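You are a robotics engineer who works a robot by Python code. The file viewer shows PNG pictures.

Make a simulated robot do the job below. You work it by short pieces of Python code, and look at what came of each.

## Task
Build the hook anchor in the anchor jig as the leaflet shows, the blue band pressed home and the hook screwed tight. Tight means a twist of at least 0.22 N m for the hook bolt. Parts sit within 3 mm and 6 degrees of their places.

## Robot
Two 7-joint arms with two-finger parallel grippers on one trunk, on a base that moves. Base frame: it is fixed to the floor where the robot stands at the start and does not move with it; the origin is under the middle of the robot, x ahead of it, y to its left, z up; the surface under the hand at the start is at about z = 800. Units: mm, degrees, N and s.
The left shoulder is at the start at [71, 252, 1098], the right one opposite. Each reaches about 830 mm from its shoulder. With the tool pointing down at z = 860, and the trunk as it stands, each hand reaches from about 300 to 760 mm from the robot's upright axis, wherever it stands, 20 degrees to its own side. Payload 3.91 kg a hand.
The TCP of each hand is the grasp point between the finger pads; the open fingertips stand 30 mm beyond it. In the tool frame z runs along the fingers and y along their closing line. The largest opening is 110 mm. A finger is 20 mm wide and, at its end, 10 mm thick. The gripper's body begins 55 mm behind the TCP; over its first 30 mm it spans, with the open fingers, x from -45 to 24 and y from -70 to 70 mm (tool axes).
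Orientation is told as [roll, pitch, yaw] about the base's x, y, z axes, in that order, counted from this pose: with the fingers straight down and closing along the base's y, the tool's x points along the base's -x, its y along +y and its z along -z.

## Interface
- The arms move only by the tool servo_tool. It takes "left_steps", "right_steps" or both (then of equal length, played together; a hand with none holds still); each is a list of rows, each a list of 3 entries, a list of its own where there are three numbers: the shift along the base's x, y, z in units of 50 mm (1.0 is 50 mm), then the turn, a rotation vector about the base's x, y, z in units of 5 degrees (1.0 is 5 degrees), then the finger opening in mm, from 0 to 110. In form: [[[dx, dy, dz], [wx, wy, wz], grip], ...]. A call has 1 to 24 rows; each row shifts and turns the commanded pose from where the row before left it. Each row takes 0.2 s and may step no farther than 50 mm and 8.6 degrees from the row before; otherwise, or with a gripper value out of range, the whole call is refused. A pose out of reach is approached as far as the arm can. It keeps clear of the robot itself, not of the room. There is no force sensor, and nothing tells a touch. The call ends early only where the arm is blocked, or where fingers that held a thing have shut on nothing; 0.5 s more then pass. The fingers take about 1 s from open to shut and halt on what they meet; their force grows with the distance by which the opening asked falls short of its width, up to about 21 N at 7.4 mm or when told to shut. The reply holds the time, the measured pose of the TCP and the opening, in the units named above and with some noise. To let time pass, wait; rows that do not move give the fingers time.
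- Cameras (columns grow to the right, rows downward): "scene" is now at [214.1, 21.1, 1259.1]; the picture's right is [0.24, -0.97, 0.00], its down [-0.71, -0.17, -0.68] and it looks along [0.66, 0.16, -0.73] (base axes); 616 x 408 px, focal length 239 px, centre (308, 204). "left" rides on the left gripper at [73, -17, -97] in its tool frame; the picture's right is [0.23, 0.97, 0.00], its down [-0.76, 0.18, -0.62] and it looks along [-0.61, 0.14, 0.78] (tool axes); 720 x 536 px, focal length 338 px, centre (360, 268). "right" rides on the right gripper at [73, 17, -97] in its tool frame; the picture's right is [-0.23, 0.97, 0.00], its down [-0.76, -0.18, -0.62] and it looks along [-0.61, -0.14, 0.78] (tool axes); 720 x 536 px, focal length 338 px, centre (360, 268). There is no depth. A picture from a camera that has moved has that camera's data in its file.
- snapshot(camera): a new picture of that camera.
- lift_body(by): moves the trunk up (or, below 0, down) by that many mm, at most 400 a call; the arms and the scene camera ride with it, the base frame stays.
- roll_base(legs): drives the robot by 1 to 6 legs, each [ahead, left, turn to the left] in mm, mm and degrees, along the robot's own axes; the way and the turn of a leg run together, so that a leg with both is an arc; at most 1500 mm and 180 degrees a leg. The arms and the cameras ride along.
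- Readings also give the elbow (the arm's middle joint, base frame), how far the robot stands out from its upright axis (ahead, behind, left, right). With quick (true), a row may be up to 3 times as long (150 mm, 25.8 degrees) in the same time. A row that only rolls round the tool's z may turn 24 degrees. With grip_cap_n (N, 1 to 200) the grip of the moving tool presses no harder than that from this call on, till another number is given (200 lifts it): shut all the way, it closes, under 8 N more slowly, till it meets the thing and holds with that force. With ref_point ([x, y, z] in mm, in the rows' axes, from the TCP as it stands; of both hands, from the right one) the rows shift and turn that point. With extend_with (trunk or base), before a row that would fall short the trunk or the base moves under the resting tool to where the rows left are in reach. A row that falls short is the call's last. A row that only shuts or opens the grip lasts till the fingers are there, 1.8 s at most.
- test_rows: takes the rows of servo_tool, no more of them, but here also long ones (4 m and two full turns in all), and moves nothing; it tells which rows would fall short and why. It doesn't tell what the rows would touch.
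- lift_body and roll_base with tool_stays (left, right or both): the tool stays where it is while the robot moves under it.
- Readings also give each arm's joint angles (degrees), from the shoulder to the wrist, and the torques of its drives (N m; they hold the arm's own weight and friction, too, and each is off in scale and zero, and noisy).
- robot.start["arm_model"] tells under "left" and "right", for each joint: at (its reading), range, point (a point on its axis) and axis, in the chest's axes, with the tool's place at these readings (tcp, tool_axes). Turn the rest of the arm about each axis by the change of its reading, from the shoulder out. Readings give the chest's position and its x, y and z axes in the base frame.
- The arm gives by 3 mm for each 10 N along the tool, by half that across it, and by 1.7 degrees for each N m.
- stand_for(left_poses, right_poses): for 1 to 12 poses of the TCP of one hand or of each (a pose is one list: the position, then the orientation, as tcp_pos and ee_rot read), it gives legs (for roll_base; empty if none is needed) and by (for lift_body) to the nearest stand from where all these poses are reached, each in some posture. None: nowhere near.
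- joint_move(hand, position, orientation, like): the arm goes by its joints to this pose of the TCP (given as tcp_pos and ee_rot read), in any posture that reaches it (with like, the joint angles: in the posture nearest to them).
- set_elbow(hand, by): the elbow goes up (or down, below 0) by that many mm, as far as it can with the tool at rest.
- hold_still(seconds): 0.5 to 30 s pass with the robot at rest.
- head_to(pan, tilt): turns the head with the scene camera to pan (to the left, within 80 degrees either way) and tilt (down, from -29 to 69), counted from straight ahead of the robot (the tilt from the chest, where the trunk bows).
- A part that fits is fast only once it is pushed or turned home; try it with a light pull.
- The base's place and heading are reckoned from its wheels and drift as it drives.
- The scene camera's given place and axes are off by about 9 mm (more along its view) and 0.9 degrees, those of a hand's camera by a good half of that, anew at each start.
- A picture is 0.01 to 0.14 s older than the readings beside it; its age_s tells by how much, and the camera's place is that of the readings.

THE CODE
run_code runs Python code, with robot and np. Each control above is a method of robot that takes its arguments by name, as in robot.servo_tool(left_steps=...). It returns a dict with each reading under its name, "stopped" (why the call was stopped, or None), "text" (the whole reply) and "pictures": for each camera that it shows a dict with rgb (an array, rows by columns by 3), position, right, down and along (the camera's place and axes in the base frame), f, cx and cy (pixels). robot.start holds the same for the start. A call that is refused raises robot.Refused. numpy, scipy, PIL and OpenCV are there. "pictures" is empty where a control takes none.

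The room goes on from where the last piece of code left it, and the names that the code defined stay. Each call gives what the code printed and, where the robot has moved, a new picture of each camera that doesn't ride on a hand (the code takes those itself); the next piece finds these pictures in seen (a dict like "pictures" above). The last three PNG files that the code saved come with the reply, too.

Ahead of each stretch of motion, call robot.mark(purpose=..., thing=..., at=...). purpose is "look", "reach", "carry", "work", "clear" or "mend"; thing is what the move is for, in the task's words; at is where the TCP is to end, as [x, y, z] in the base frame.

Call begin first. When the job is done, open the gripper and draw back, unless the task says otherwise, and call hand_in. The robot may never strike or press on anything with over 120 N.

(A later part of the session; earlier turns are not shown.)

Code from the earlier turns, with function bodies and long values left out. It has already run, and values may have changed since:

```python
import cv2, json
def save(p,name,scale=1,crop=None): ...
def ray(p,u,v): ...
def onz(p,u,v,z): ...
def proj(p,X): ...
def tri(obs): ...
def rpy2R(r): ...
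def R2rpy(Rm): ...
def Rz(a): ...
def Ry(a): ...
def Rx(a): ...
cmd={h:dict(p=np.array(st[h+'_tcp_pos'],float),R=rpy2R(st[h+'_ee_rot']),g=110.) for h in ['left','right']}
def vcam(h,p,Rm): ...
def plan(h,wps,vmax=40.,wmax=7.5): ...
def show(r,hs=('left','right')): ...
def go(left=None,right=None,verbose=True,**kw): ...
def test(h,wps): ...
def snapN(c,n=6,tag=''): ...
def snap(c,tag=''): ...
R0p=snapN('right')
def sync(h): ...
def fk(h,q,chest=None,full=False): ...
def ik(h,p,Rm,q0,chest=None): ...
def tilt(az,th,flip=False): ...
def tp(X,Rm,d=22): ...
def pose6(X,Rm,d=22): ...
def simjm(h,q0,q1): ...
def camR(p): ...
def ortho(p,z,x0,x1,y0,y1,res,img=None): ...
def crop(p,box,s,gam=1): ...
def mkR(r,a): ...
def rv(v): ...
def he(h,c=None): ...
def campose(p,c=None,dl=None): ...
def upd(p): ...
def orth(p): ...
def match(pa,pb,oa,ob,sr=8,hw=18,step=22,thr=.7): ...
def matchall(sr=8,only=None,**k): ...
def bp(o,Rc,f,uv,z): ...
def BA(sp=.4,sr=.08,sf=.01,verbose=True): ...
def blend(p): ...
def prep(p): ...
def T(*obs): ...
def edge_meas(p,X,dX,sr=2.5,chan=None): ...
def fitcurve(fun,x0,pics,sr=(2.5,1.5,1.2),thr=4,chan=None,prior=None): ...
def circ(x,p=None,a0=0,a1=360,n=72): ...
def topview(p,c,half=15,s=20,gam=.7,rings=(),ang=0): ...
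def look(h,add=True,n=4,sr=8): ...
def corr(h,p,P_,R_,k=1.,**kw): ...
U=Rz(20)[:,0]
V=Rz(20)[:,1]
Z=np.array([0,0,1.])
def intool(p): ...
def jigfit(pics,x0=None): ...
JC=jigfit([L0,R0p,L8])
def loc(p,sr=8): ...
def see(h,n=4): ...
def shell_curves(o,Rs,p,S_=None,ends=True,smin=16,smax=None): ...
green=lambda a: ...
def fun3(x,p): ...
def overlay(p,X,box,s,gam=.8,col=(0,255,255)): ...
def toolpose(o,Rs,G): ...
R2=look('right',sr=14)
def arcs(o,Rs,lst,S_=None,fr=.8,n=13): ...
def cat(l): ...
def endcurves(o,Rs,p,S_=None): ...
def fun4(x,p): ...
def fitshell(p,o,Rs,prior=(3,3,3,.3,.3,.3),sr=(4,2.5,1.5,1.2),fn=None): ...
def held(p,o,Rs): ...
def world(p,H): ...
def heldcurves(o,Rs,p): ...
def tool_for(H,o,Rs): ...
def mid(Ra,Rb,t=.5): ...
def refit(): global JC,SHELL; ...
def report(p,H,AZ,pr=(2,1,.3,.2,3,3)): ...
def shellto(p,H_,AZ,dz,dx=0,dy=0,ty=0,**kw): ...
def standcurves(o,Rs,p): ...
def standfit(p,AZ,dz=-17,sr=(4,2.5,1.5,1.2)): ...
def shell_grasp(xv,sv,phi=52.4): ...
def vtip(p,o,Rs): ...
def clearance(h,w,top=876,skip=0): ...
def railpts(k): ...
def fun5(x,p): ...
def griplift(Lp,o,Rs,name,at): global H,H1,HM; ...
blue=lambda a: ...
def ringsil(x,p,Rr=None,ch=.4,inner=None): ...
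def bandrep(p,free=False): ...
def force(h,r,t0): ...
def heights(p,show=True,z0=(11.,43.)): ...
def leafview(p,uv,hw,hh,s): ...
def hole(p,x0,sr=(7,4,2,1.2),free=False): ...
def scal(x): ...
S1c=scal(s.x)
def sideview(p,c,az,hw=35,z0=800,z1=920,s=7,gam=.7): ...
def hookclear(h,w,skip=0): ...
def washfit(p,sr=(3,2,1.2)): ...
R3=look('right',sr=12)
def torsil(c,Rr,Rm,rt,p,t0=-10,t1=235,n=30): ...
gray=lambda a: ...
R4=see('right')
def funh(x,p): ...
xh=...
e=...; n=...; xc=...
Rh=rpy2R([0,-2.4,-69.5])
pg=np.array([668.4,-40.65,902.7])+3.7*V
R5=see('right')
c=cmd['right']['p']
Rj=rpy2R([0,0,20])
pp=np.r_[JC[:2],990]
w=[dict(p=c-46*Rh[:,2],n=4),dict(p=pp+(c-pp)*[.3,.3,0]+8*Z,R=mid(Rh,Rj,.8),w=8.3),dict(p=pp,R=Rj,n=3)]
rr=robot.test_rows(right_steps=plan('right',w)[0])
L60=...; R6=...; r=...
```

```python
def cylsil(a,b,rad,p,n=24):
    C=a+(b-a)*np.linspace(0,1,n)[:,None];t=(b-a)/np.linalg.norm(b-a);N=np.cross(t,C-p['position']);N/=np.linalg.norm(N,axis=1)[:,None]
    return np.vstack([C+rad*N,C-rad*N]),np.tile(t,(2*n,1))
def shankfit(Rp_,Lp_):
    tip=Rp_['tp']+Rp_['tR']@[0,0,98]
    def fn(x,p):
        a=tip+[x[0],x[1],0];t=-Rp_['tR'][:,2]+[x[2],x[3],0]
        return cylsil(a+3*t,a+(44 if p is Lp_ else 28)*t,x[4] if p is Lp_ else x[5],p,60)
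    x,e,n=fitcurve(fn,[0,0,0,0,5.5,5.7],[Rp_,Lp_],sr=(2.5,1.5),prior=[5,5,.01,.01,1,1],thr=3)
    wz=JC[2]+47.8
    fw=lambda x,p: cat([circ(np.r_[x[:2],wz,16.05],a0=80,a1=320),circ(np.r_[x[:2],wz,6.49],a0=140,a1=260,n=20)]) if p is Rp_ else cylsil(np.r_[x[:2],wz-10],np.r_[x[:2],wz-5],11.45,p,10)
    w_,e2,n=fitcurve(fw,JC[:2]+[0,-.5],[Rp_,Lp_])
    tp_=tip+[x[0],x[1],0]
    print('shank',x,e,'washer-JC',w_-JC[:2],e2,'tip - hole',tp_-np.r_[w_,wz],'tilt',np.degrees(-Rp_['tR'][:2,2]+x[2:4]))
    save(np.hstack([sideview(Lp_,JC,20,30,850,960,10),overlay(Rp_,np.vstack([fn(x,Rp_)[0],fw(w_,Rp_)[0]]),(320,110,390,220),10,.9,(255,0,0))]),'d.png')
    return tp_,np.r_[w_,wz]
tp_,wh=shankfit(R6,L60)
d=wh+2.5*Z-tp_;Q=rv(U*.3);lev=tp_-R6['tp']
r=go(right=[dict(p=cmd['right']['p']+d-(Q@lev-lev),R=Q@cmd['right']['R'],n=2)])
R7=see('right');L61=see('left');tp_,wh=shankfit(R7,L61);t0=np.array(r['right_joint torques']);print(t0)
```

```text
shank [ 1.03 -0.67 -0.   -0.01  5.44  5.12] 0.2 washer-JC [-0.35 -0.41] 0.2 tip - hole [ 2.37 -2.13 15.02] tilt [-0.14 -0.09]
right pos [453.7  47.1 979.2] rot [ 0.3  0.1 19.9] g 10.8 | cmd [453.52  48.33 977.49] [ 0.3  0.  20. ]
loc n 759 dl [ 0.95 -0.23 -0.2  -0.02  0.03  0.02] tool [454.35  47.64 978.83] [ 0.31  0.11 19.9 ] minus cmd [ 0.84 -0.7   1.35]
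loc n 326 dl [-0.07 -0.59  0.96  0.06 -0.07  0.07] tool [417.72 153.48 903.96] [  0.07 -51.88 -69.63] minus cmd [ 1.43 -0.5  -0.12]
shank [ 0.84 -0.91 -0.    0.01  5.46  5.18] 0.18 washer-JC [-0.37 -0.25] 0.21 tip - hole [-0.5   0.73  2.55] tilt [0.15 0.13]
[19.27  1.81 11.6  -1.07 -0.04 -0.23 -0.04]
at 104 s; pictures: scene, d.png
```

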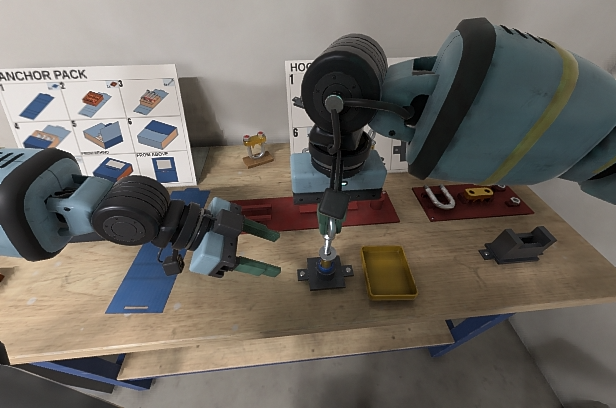

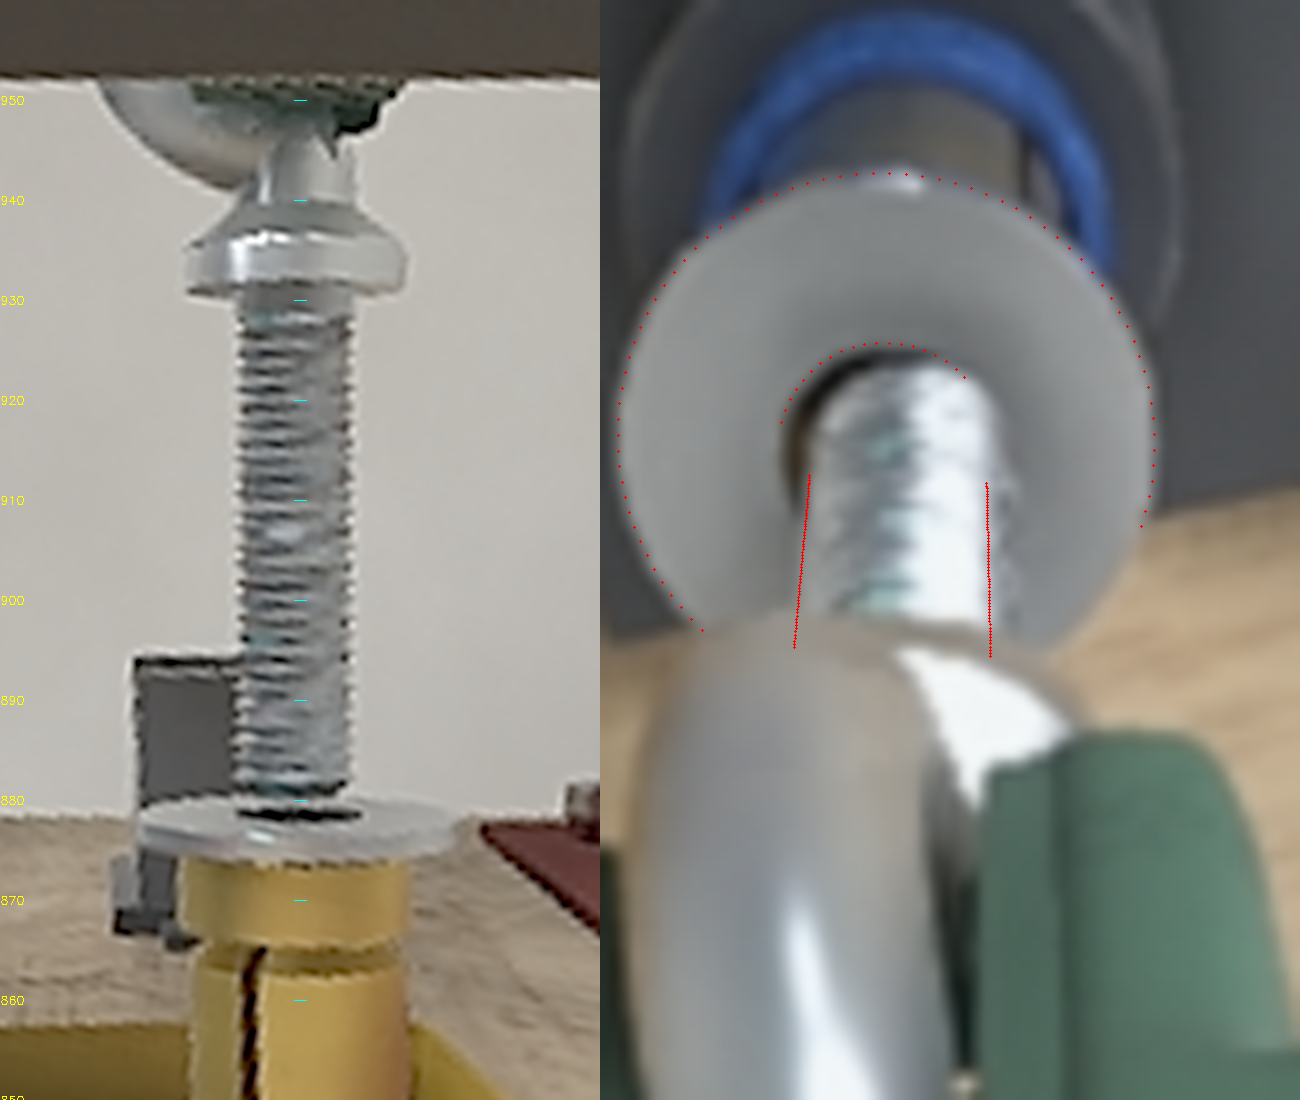

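```python
def hookz(Rp_): return (Rp_['tp']+Rp_['tR']@[0,0,48])-np.r_[JC[:2],JC[2]+47.8]
def status(r,save_=True):
    Rp_=see('right',2);Lp_=see('left',2)
    print('collar over washer',hookz(Rp_),'F',force('right',r,t0),'tq',r['right_joint torques'],'j7',r['right_joint angles'][6],'g',r['right_gripper_width'])
    if save_: save(np.hstack([sideview(Lp_,JC,20,35,820,950,8),crop(Rp_,(300,110,410,240),8,.9)]),'d.png')
    return Rp_,Lp_
c=cmd['right']['p']+[.55,-.9,0]
r=go(right=[dict(p=c-1.2*Z),dict(p=c-12*Z,n=4)])
R8,L62=status(r)
if force('right',r,t0)[2]<3 and hookz(R8)[2]<41.8:
    r=go(right=[dict(p=cmd['right']['p']-28*Z,n=5)])
    R9,L63=status(r)
```

```text
right pos [454.4  45.8 965.8] rot [ 0.3  0.1 19.9] g 10.8 | cmd [454.07  47.43 965.49] [ 0.3  0.  20. ]
loc n 768 dl [1.31 0.03 1.11 0.07 0.04 0.02] tool [455.54  46.53 966.86] [ 0.32  0.11 19.87] minus cmd [ 1.47 -0.91  1.37]
loc n 323 dl [-0.05 -0.51  1.02  0.06 -0.07  0.07] tool [417.74 153.46 903.95] [  0.08 -51.88 -69.63] minus cmd [ 1.45 -0.53 -0.14]
collar over washer [-0.35  0.06 40.57] F [ 0.09 -0.07 -1.23] tq [19.71, 2.17, 12.01, -1.13, 0.04, -0.3, -0.1] j7 -114.1 g 10.8
right pos [455.6  47.  938.3] rot [ 0.3  0.1 19.8] g 10.8 | cmd [454.07  47.43 937.49] [ 0.3  0.  20. ]
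loc n 686 dl [-0.01 -0.47  0.23  0.05  0.01  0.01] tool [454.72  47.05 938.33] [ 0.29  0.12 19.84] minus cmd [ 0.66 -0.38  0.84]
loc n 321 dl [-0.06 -0.49  1.02  0.05 -0.07  0.07] tool [417.75 153.48 903.94] [  0.07 -51.88 -69.63] minus cmd [ 1.47 -0.51 -0.15]
collar over washer [-1.17  0.56 12.04] F [ 0.45 -0.59 -1.3 ] tq [19.5, 1.37, 12.34, -0.38, -0.07, -0.31, -0.02] j7 -113.7 g 10.8
at 107 s; pictures: scene, d.png
```

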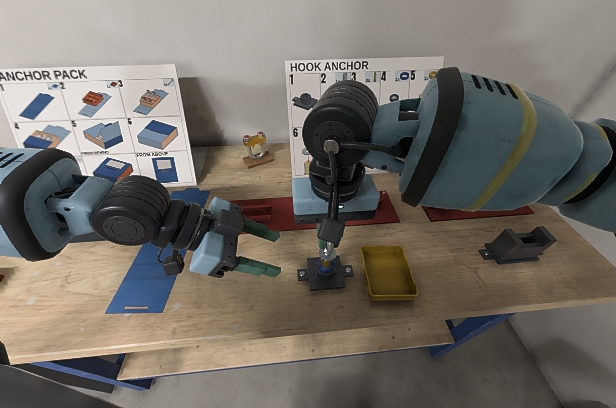

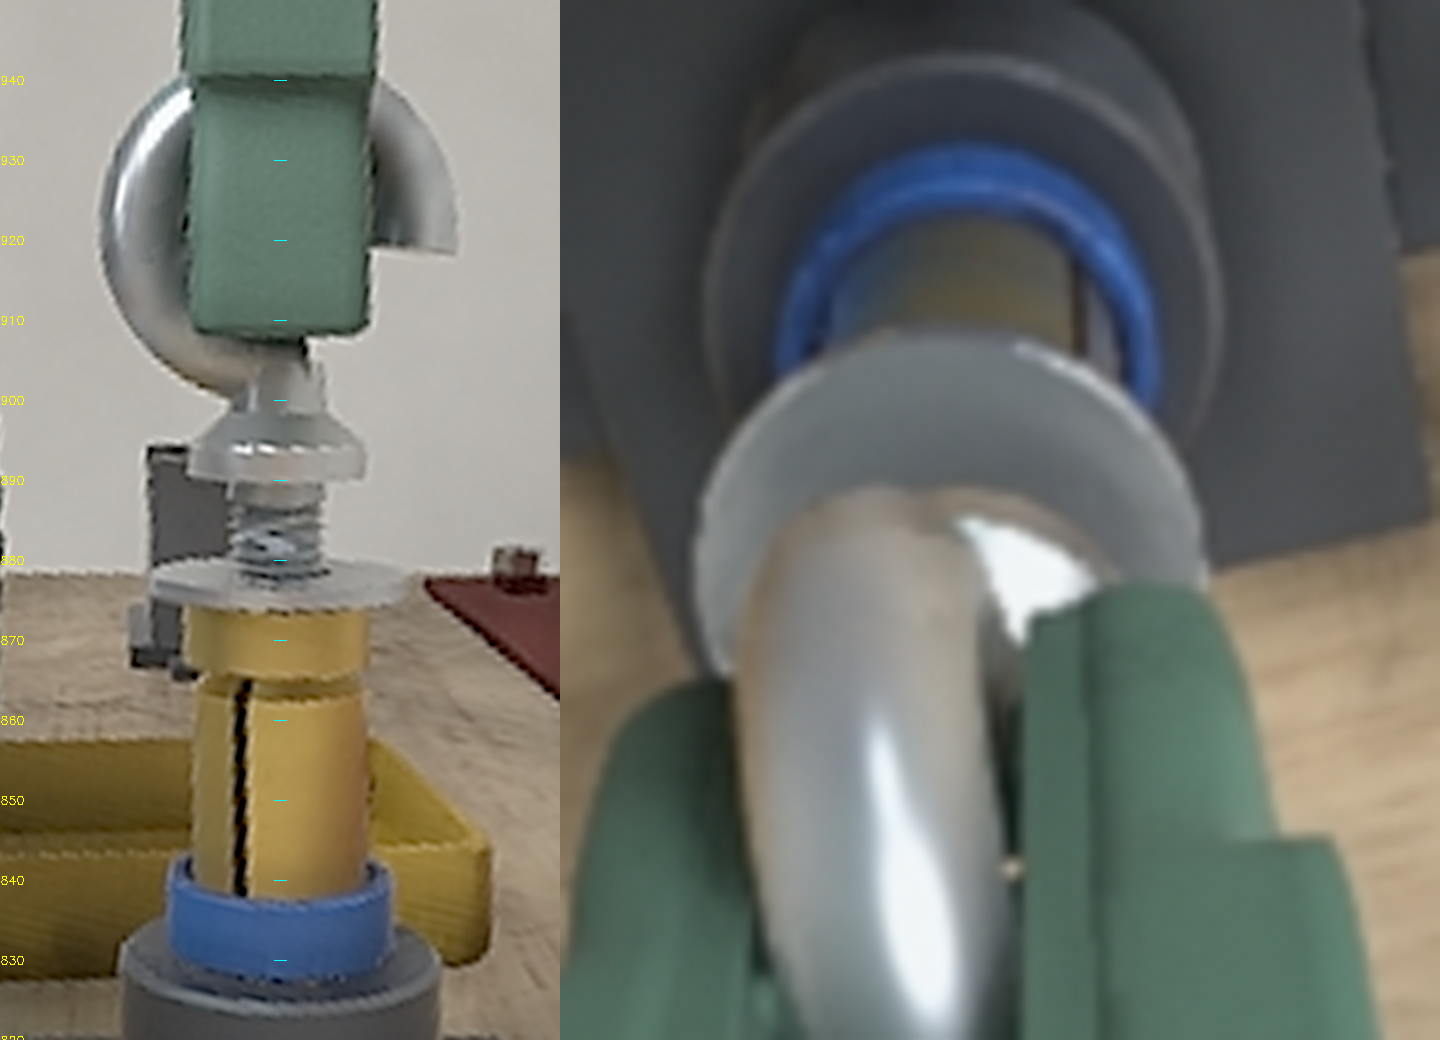

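```python
t0=np.array(r['right_joint torques'])
for i in range(4):
    r=go(right=[dict(p=cmd['right']['p']+[.2*(i==0),0,-3.2],n=2)])
    R10,L64=status(r)
    if (R10['tp']-cmd['right']['p'])[2]>1.9 and force('right',r,t0)[2]>2: break
```

```text
right pos [455.8  47.3 933.5] rot [ 0.2  0.1 19.9] g 10.8 | cmd [454.27  47.43 934.29] [ 0.3  0.  20. ]
loc n 671 dl [ 0.03 -0.81  1.12  0.04  0.03 -0.02] tool [454.95  46.92 935.03] [ 0.2   0.11 19.85] minus cmd [ 0.68 -0.51  0.74]
loc n 322 dl [-0.23 -0.26  0.8   0.06 -0.07  0.06] tool [417.86 153.36 903.86] [  0.08 -51.88 -69.65] minus cmd [ 1.58 -0.63 -0.23]
collar over washer [-0.9   0.37  8.74] F [ 0.02  0.06 -1.18] tq [19.97, 2.2, 12.67, -0.6, 0.08, -0.42, -0.1] j7 -113.7 g 10.8
right pos [455.8  47.2 933.5] rot [ 0.2  0.1 19.9] g 10.8 | cmd [454.27  47.43 931.09] [ 0.3  0.  20. ]
loc n 669 dl [ 0.07 -0.86  1.07  0.07  0.03  0.01] tool [455.    46.78 934.99] [ 0.27  0.08 19.87] minus cmd [ 0.74 -0.65  3.9 ]
loc n 322 dl [-0.15 -0.23  0.76  0.07 -0.07  0.07] tool [417.65 153.39 904.1 ] [  0.11 -51.87 -69.66] minus cmd [ 1.37 -0.6   0.01]
collar over washer [-0.85  0.28  8.7 ] F [-0.63 -0.32  7.43] tq [16.94, 1.03, 9.75, -0.99, -0.12, -0.37, -0.1] j7 -113.7 g 10.8
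at 108 s; pictures: scene, d.png
```

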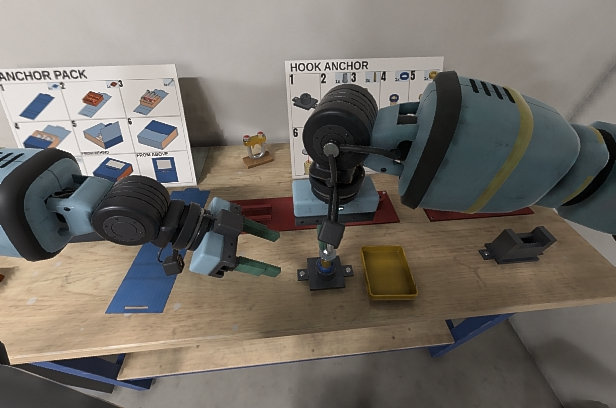

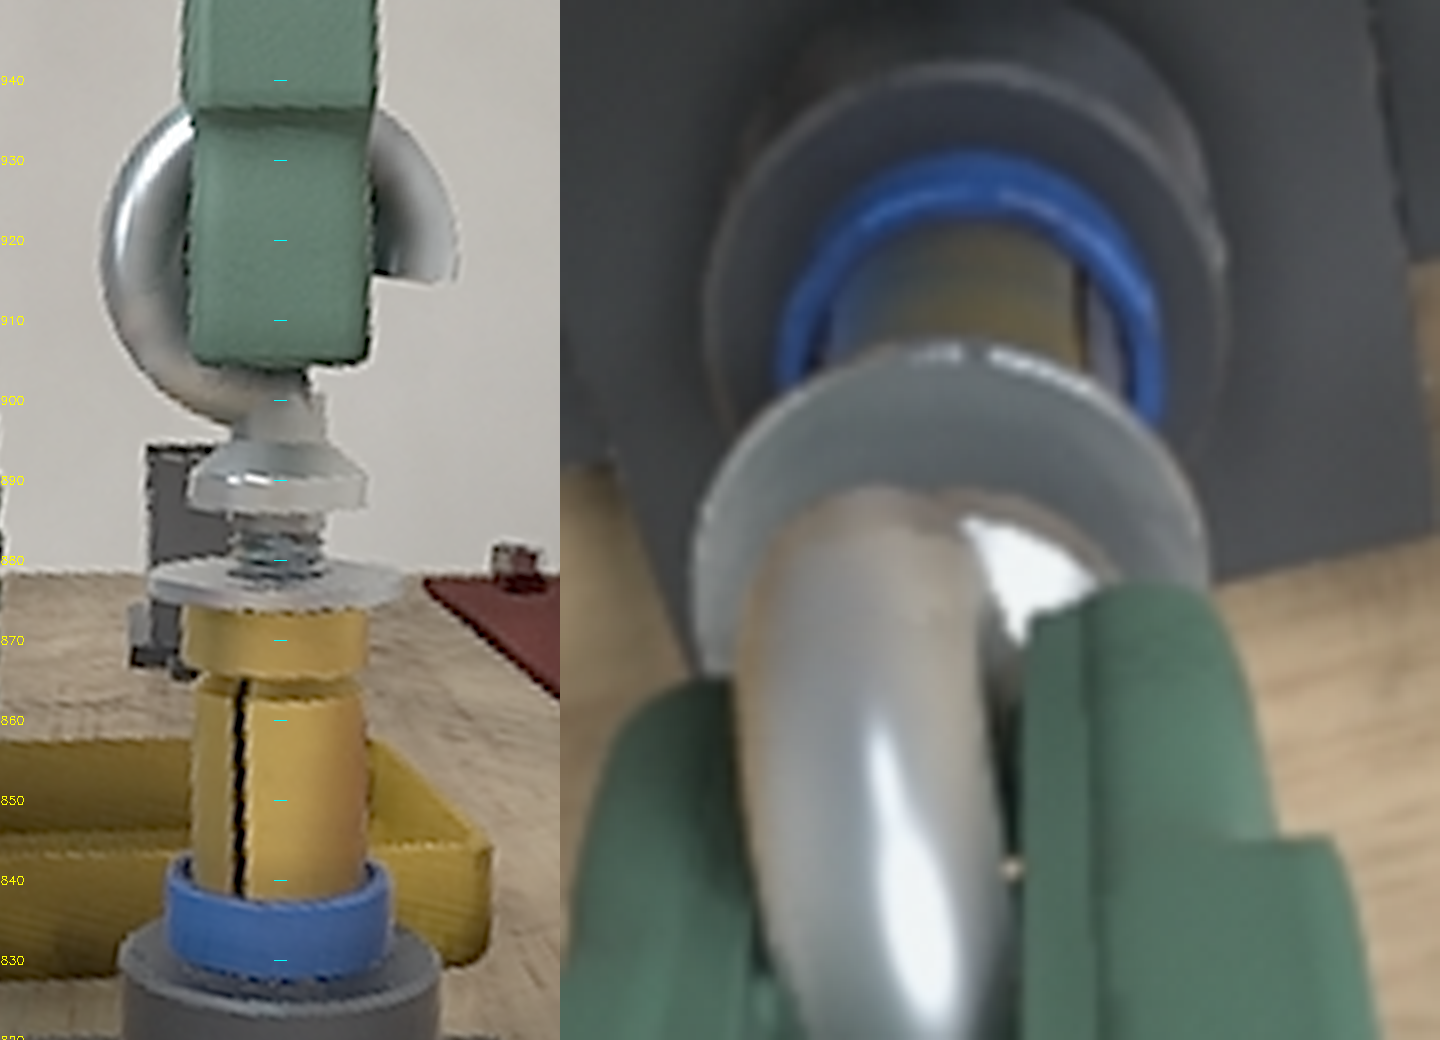

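```python
robot.mark(purpose='work',thing='hook bolt',at=[JC[0],JC[1],926])
def turn(deg,dz=0,step=22.5,dxy=(0,0),g=None,base=None):
    b=base or cmd['right'];n=int(np.ceil(abs(deg)/step));out=[]
    for i in range(1,n+1):
        out.append(dict(p=b['p']+np.r_[dxy,dz]*i/n,R=b['R']@Rz(deg*i/n),w=24,**({} if g is None else dict(g=g))))
    return out
w=turn(270,dz=.3,step=15,dxy=(.7,-.4))
rr=robot.test_rows(right_steps=plan('right',w)[0]);print(rr['text'])
if 'every row' in rr['text']:
    r=go(right=w);R11,L65=status(r)
```

```text
every row is in reach
right pos [455.5  47.4 933.4] rot [ -0.2   0.2 109.8] g 10.8 | cmd [454.97  47.03 931.39] [  0.   -0.3 110. ]
loc n 312 dl [ 0.89 -0.18  0.47 -0.05  0.19  0.08] tool [455.22  46.82 933.78] [ -0.     0.19 109.98] minus cmd [ 0.26 -0.21  2.39]
loc n 321 dl [-0.21 -0.2   0.8   0.06 -0.08  0.06] tool [417.62 153.39 903.96] [  0.09 -51.88 -69.65] minus cmd [ 1.33 -0.6  -0.12]
collar over washer [-0.43 -0.01  7.49] F [-0.77 -0.69  4.6 ] tq [18.14, 2.01, 10.52, -1.17, 0.12, -0.66, -0.05] j7 155.3 g 10.8
at 112 s; pictures: scene, d.png
```

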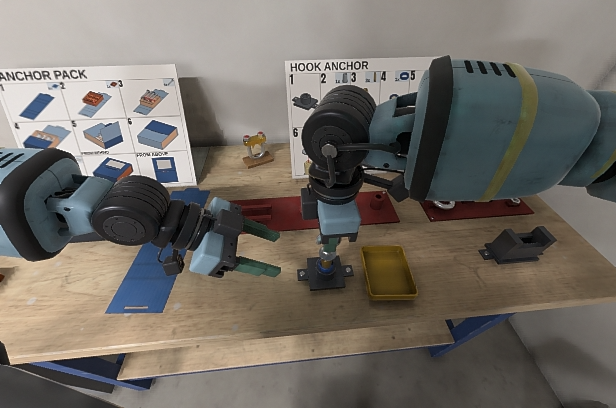

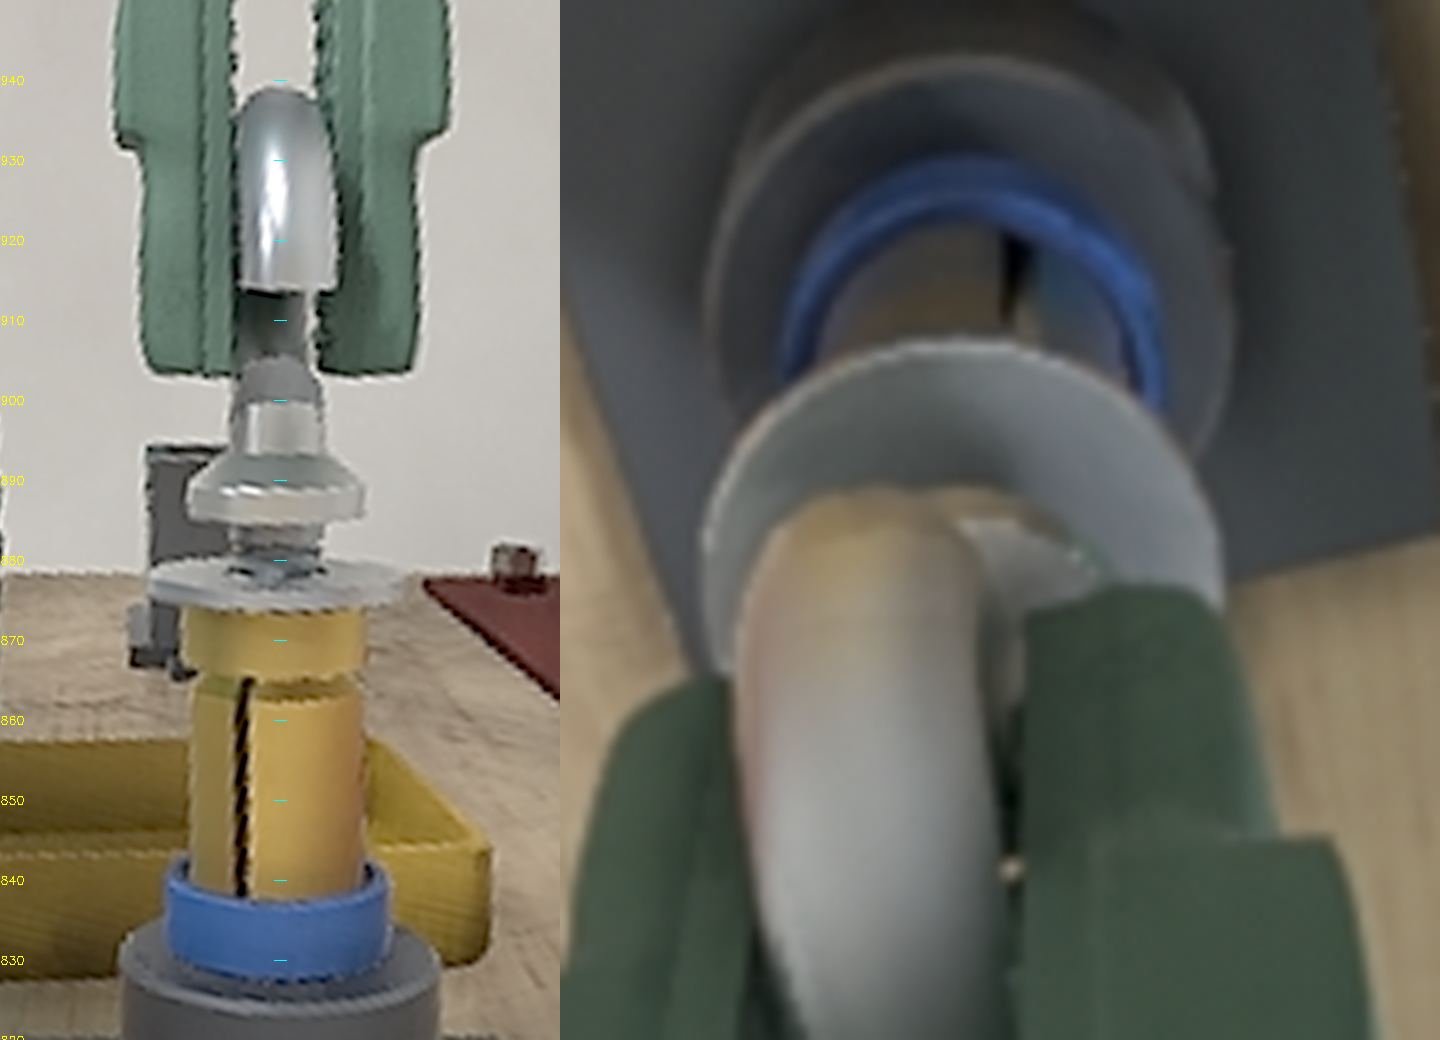

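```python
def regrip(up=.4,dxy=(0,0),back=180):
    b=dict(cmd['right']);b['p']=b['p']+np.r_[0,0,0]
    w=[dict(g=56)]+turn(-back,dz=up,dxy=dxy,base=b)+[dict(g=0)]
    return w,dict(p=w[-2]['p'],R=w[-2]['R'])
import io,contextlib
def quiet(f,*a,**k):
    with contextlib.redirect_stdout(io.StringIO()): return f(*a,**k)
Rp_=R11
for i in range(3):
    err=(JC-Rp_['tp'])[:2]-[.2,.1]
    w,b=regrip(1.5 if i==0 else .4,dxy=err*.7)
    w+=turn(180,dz=-1.275,base=b)
    r=go(right=w,verbose=False);Rp_,Lp_=quiet(status,r)
    print(i,hookz(Rp_),'F',force('right',r,t0),r['right_joint torques'][6],r['right_joint angles'][6],r['right_gripper_width'],r['right_ee_rot'],r['stopped'])
    if r['stopped'] or abs(r['right_gripper_width']-10.8)>.6 or 'short' in r['text']: print(r['text']);break
```

```text
0 [-0.63  0.39  6.6 ] F [-0.87  1.01  5.33] -0.04 155.7 10.8 [-0.2, 0.0, 109.6] None
1 [-0.03 -0.27  5.6 ] F [-0.9  -0.19  4.48] -0.02 155.5 10.8 [-0.1, -0.1, 109.6] None
2 [ 0.15 -0.04  3.94] F [-1.14 -1.17  4.41] -0.04 155.0 10.8 [-0.1, -0.2, 110.0] None
at 128 s; pictures: scene, d.png
```

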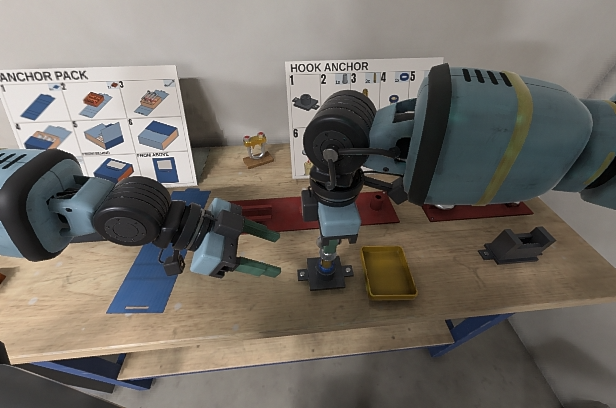

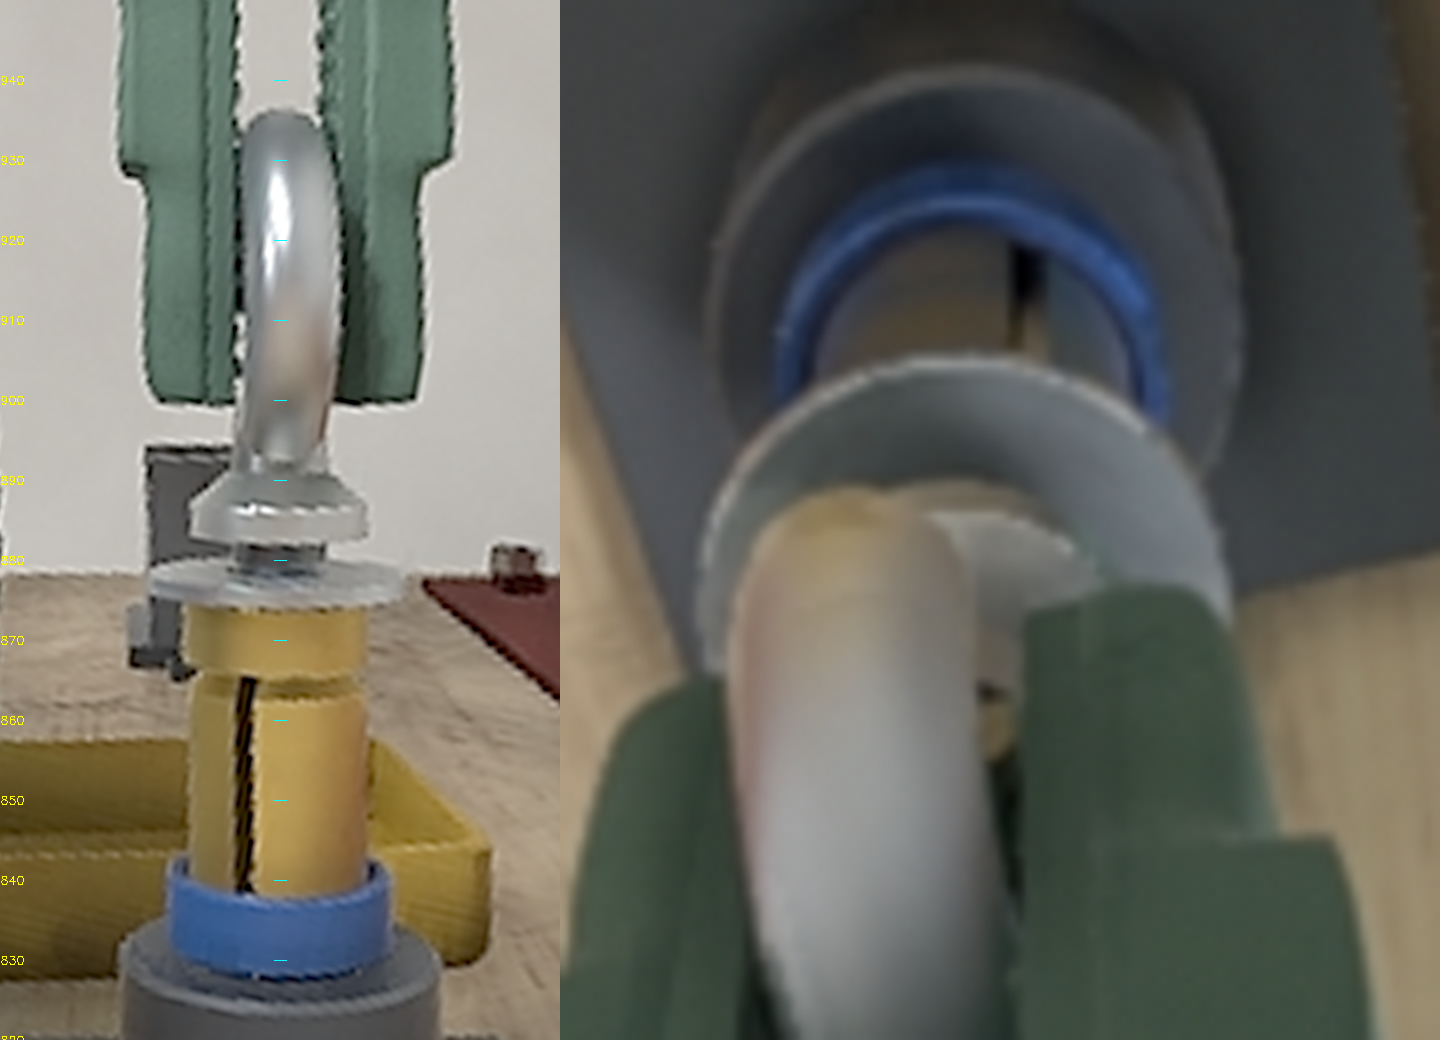

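```python
for i in range(3):
    err=(JC-Rp_['tp'])[:2]-[.2,.1]
    w,b=regrip(.9 if i==0 else .4,dxy=err*.5)
    w+=turn(180,dz=-1.275,base=b)
    r=go(right=w,verbose=False);Rp_,Lp_=quiet(status,r)
    print(i,hookz(Rp_),'F',force('right',r,t0),r['right_joint torques'][6],r['right_joint angles'][6],r['right_gripper_width'],r['right_ee_rot'],r['stopped'])
    if r['stopped'] or abs(r['right_gripper_width']-10.8)>.6 or 'short' in r['text']: print(r['text']);break
save(sideview(Lp_,JC,20,22,860,900,24),'c.png')
```

```text
0 [-0.31  0.46  3.59] F [-1.23  0.81  5.91] 0.0 155.6 10.8 [-0.2, -0.1, 109.7] None
1 [-0.04 -0.18  2.37] F [-0.28  0.2   5.24] -0.06 155.2 10.8 [0.0, -0.3, 109.8] None
2 [-0.29  0.07  1.03] F [-0.52  0.96  5.54] 0.01 155.5 10.8 [-0.2, -0.1, 109.9] None
at 144 s; pictures: scene, d.png, c.png
```

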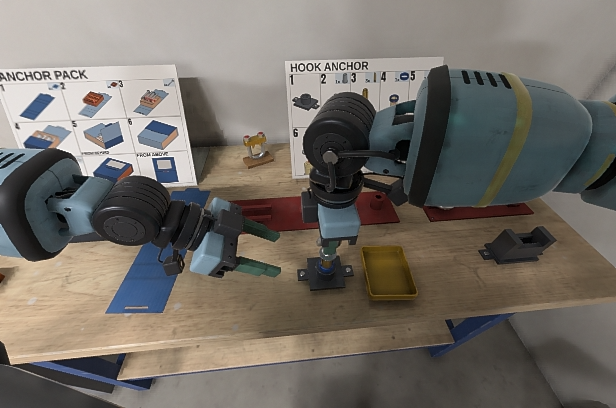

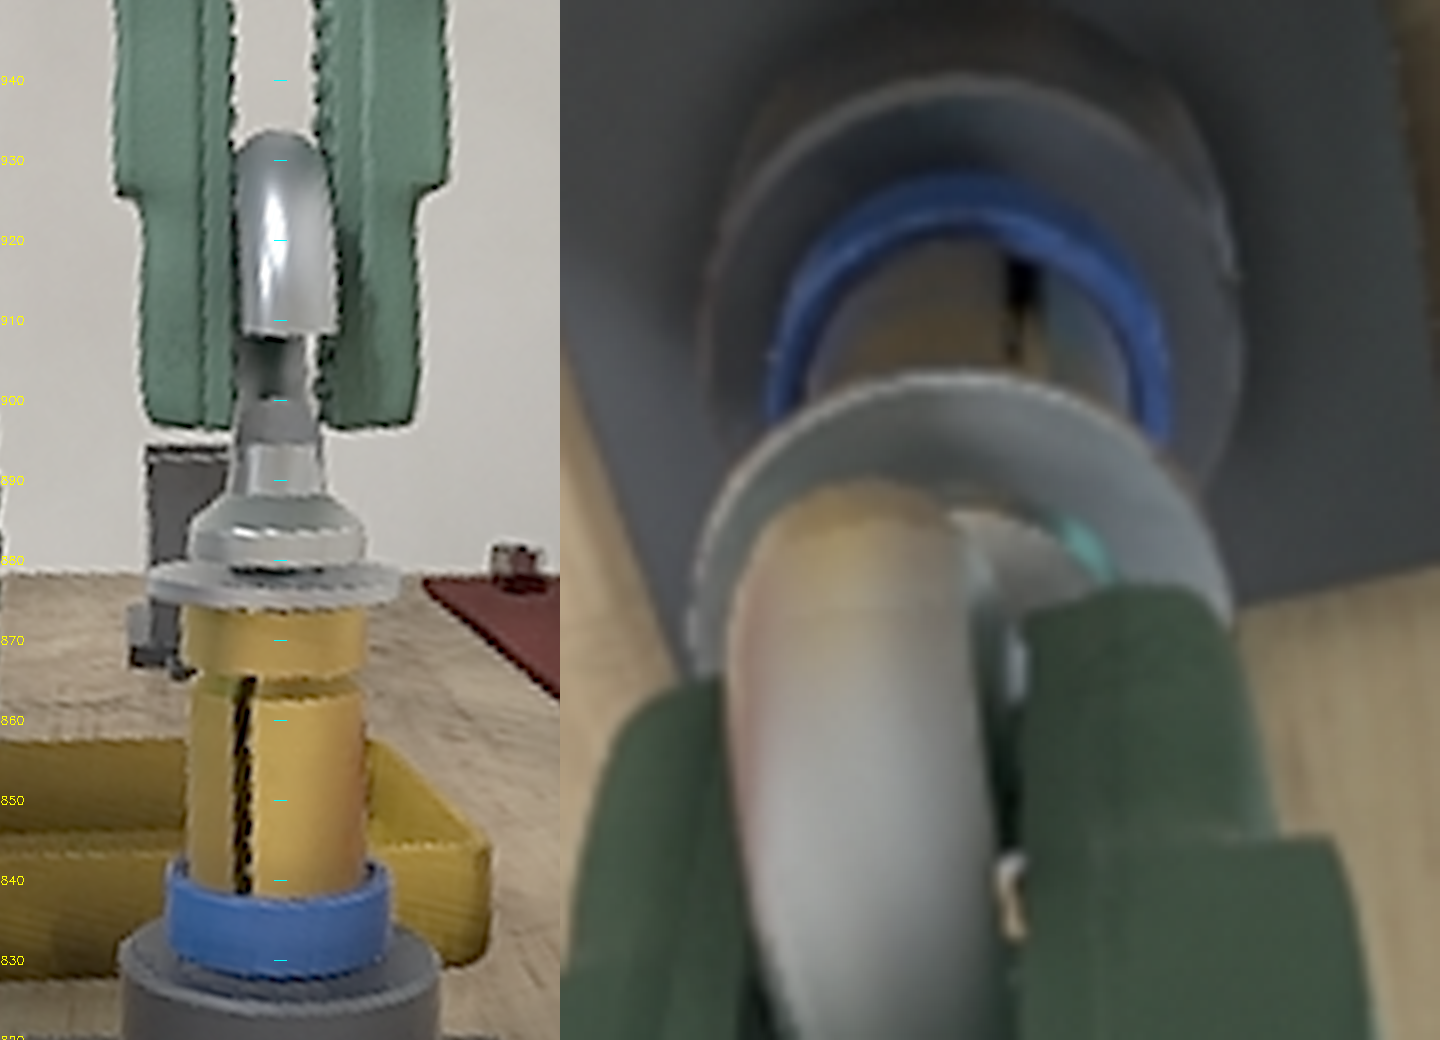

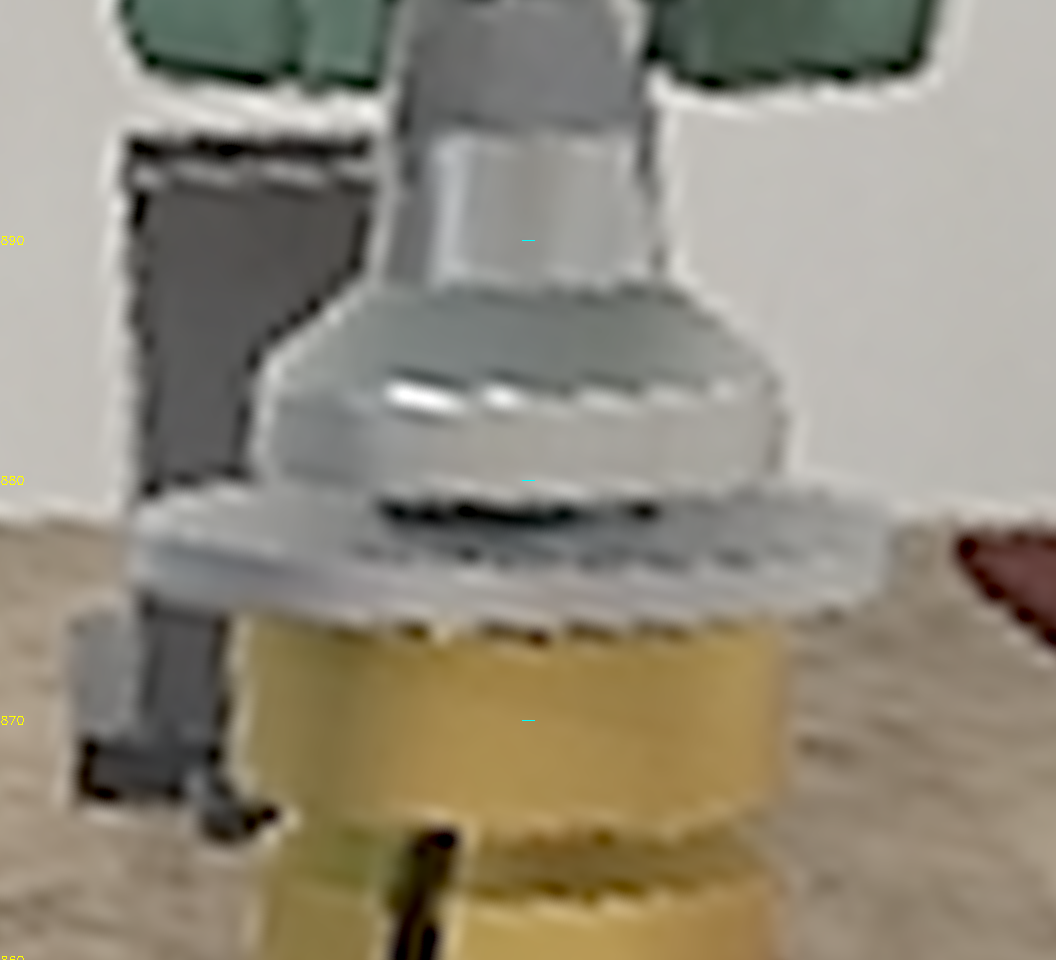

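```python
def line(r,tag=''):
    print(tag,'tq7',r['right_joint torques'][6],'j7',r['right_joint angles'][6],'g',r['right_gripper_width'],'yaw',r['right_ee_rot'][2],'cmd',round(R2rpy(cmd['right']['R'])[2],1),'F',force('right',r,t0),r['stopped'])
def loaded(r): return r['stopped'] or abs(r['right_joint torques'][6]+.03)>.11 or r['right_gripper_width']>11.15
w,b=regrip(1.5,dxy=((JC-Rp_['tp'])[:2]-[.2,.1])*.5)
w+=turn(180,dz=-1.275,base=b)
r=go(right=w,verbose=False);Rp_,Lp_=quiet(status,r);line(r,'half');print(hookz(Rp_))
if not loaded(r):
    w,b=regrip(.5,dxy=((JC-Rp_['tp'])[:2]-[.2,.1])*.5)
    w+=turn(60,dz=-.9,base=b,step=15);tot=60
    r=go(right=w,verbose=False);line(r,tot)
    while not loaded(r) and tot<180:
        r=go(right=turn(20,dz=-.1,step=10),verbose=False);tot+=20;line(r,tot)
    Rp_,Lp_=quiet(status,r);print(hookz(Rp_))
save(sideview(Lp_,JC,20,22,860,900,24),'c.png')
```

```text
half tq7 -0.02 j7 155.4 g 10.8 yaw 109.8 cmd 110.0 F [-0.74  0.59  3.62] None
[-0.12  0.04  0.41]
60 tq7 -0.06 j7 35.8 g 10.8 yaw -129.8 cmd -130.0 F [1.6  1.07 3.98] None
80 tq7 -0.12 j7 55.7 g 10.8 yaw -149.8 cmd -150.0 F [0.02 0.56 4.14] None
100 tq7 -0.07 j7 75.9 g 10.8 yaw -169.9 cmd -170.0 F [1.35 0.47 4.49] None
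120 tq7 -0.06 j7 95.7 g 10.8 yaw 169.9 cmd 170.0 F [0.45 0.85 1.7 ] None
140 tq7 -0.05 j7 116.0 g 10.8 yaw 149.8 cmd 150.0 F [0.91 1.03 3.77] None
160 tq7 -0.04 j7 135.4 g 10.8 yaw 130.0 cmd 130.0 F [-0.4   0.95  4.33] None
180 tq7 -0.05 j7 155.2 g 10.8 yaw 110.1 cmd 110.0 F [-0.66 -0.57  2.01] None
[-0.05 -0.23 -0.16]
at 158 s; pictures: scene, d.png, c.png
```

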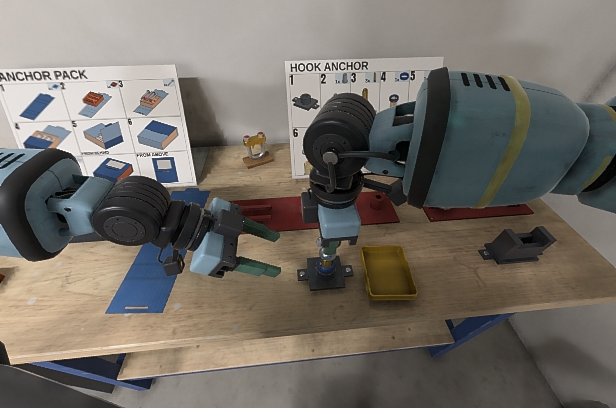

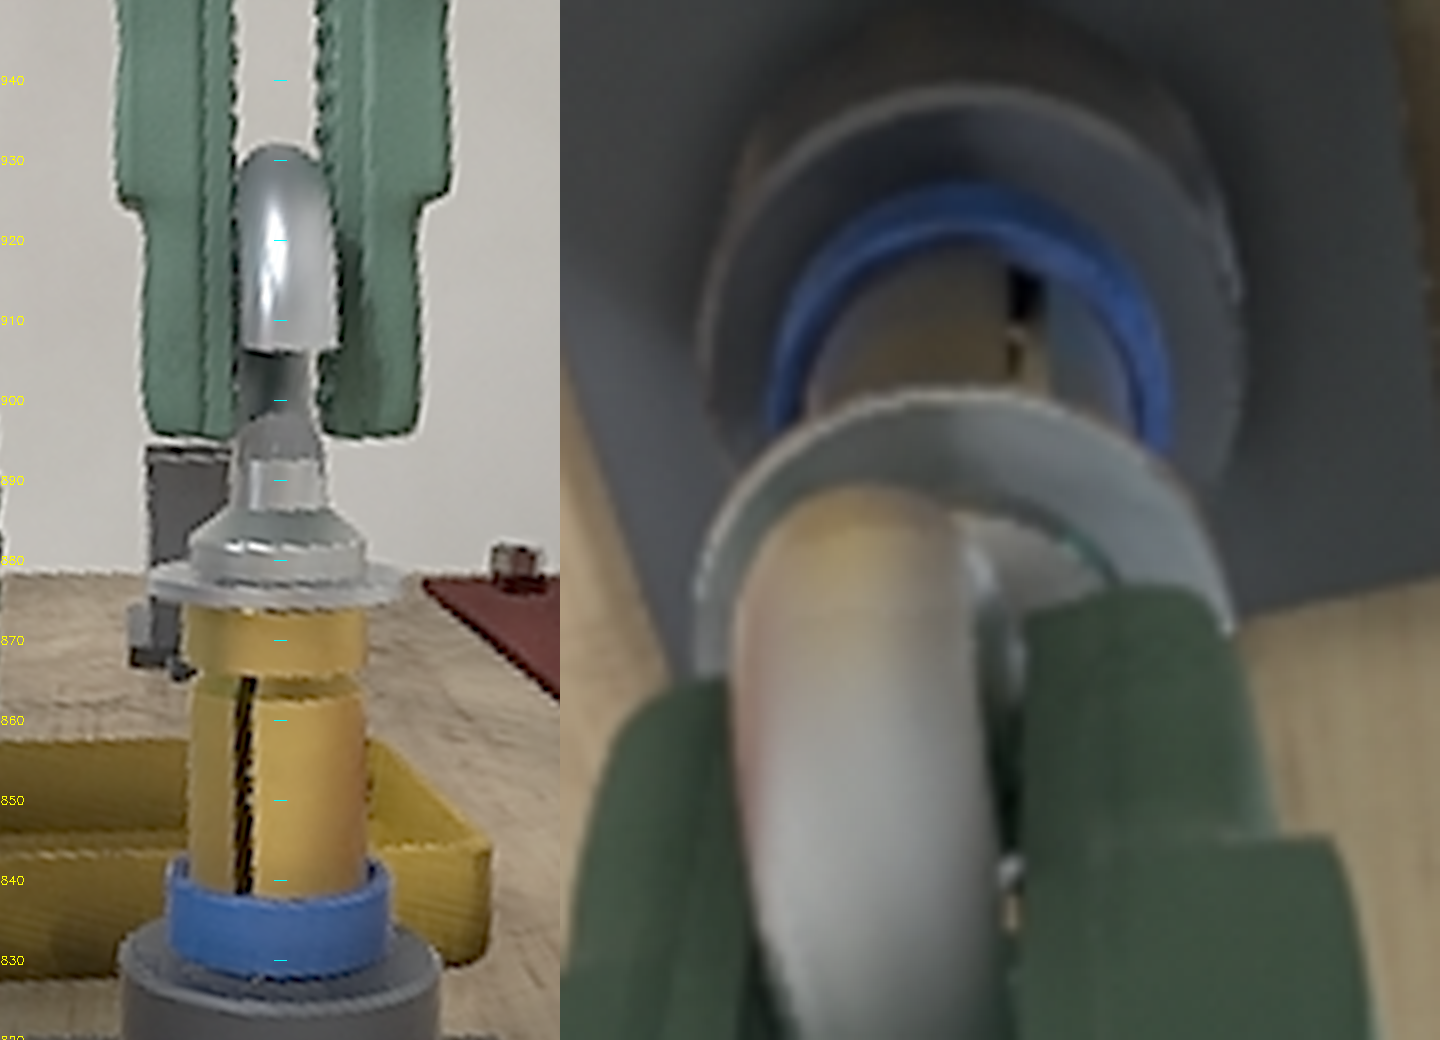

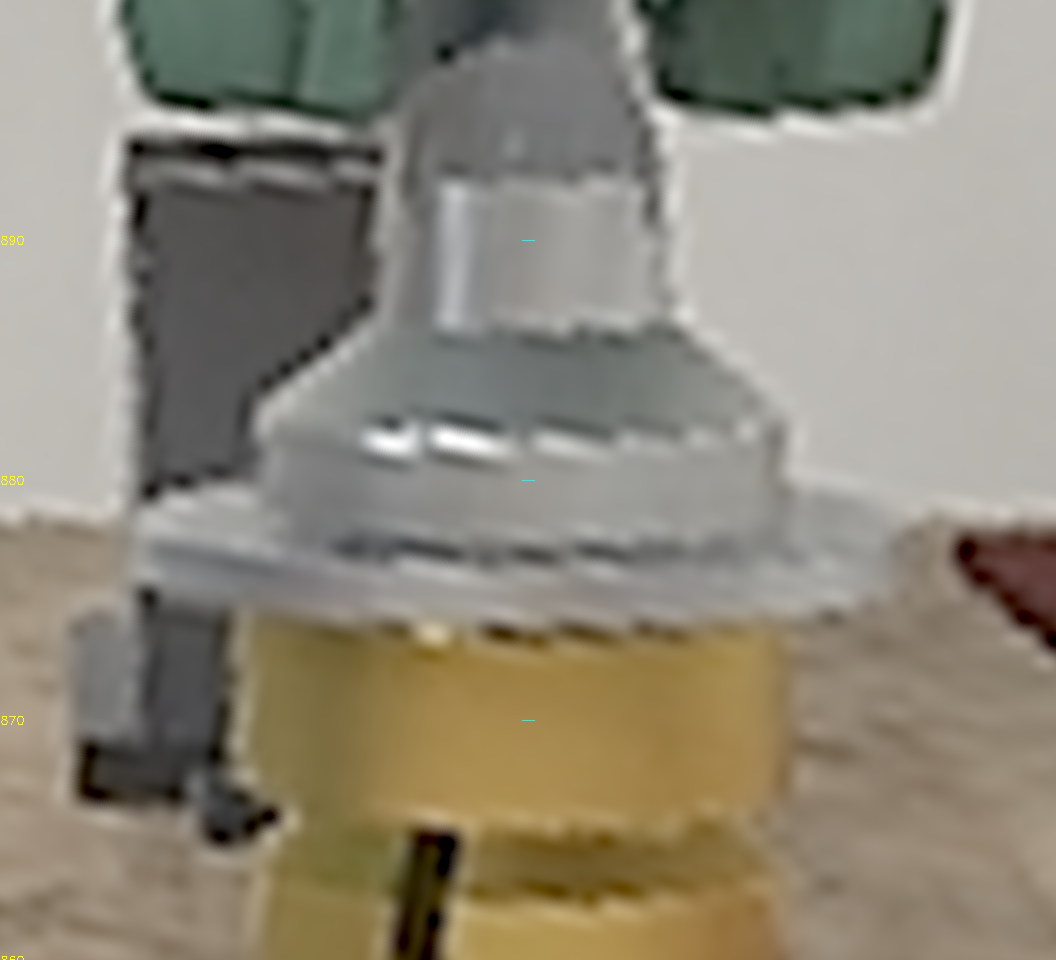

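```python
w,b=regrip(.5,dxy=((JC-Rp_['tp'])[:2]-[.2,.1])*.5)
w+=turn(15,dz=-.7,base=b,step=7.5);tot=15
r=go(right=w,verbose=False);line(r,tot)
while not loaded(r) and tot<180:
    r=go(right=turn(15,dz=-.07,step=7.5),verbose=False);tot+=15;line(r,tot)
Rp_,Lp_=quiet(status,r);print(hookz(Rp_))
save(sideview(Lp_,JC,20,22,860,900,24),'c.png')
```

```text
15 tq7 -0.03 j7 -9.2 g 10.8 yaw -85.0 cmd -85.0 F [-0.47  0.33  4.14] None
30 tq7 -0.03 j7 5.8 g 10.8 yaw -100.0 cmd -100.0 F [0.09 1.4  4.84] None
45 tq7 0.03 j7 20.8 g 10.8 yaw -114.8 cmd -115.0 F [-0.39  0.75  4.74] None
60 tq7 -0.09 j7 36.1 g 10.8 yaw -130.0 cmd -130.0 F [0.96 1.21 6.14] None
75 tq7 -0.04 j7 50.6 g 10.8 yaw -145.0 cmd -145.0 F [0.45 0.21 5.14] None
90 tq7 0.06 j7 65.5 g 10.8 yaw -159.7 cmd -160.0 F [0.39 0.87 1.69] None
105 tq7 0.19 j7 80.3 g 10.8 yaw -174.7 cmd -175.0 F [0.3  0.88 4.88] None
[-0.04 -0.18 -0.18]
at 167 s; pictures: scene, d.png, c.png
```

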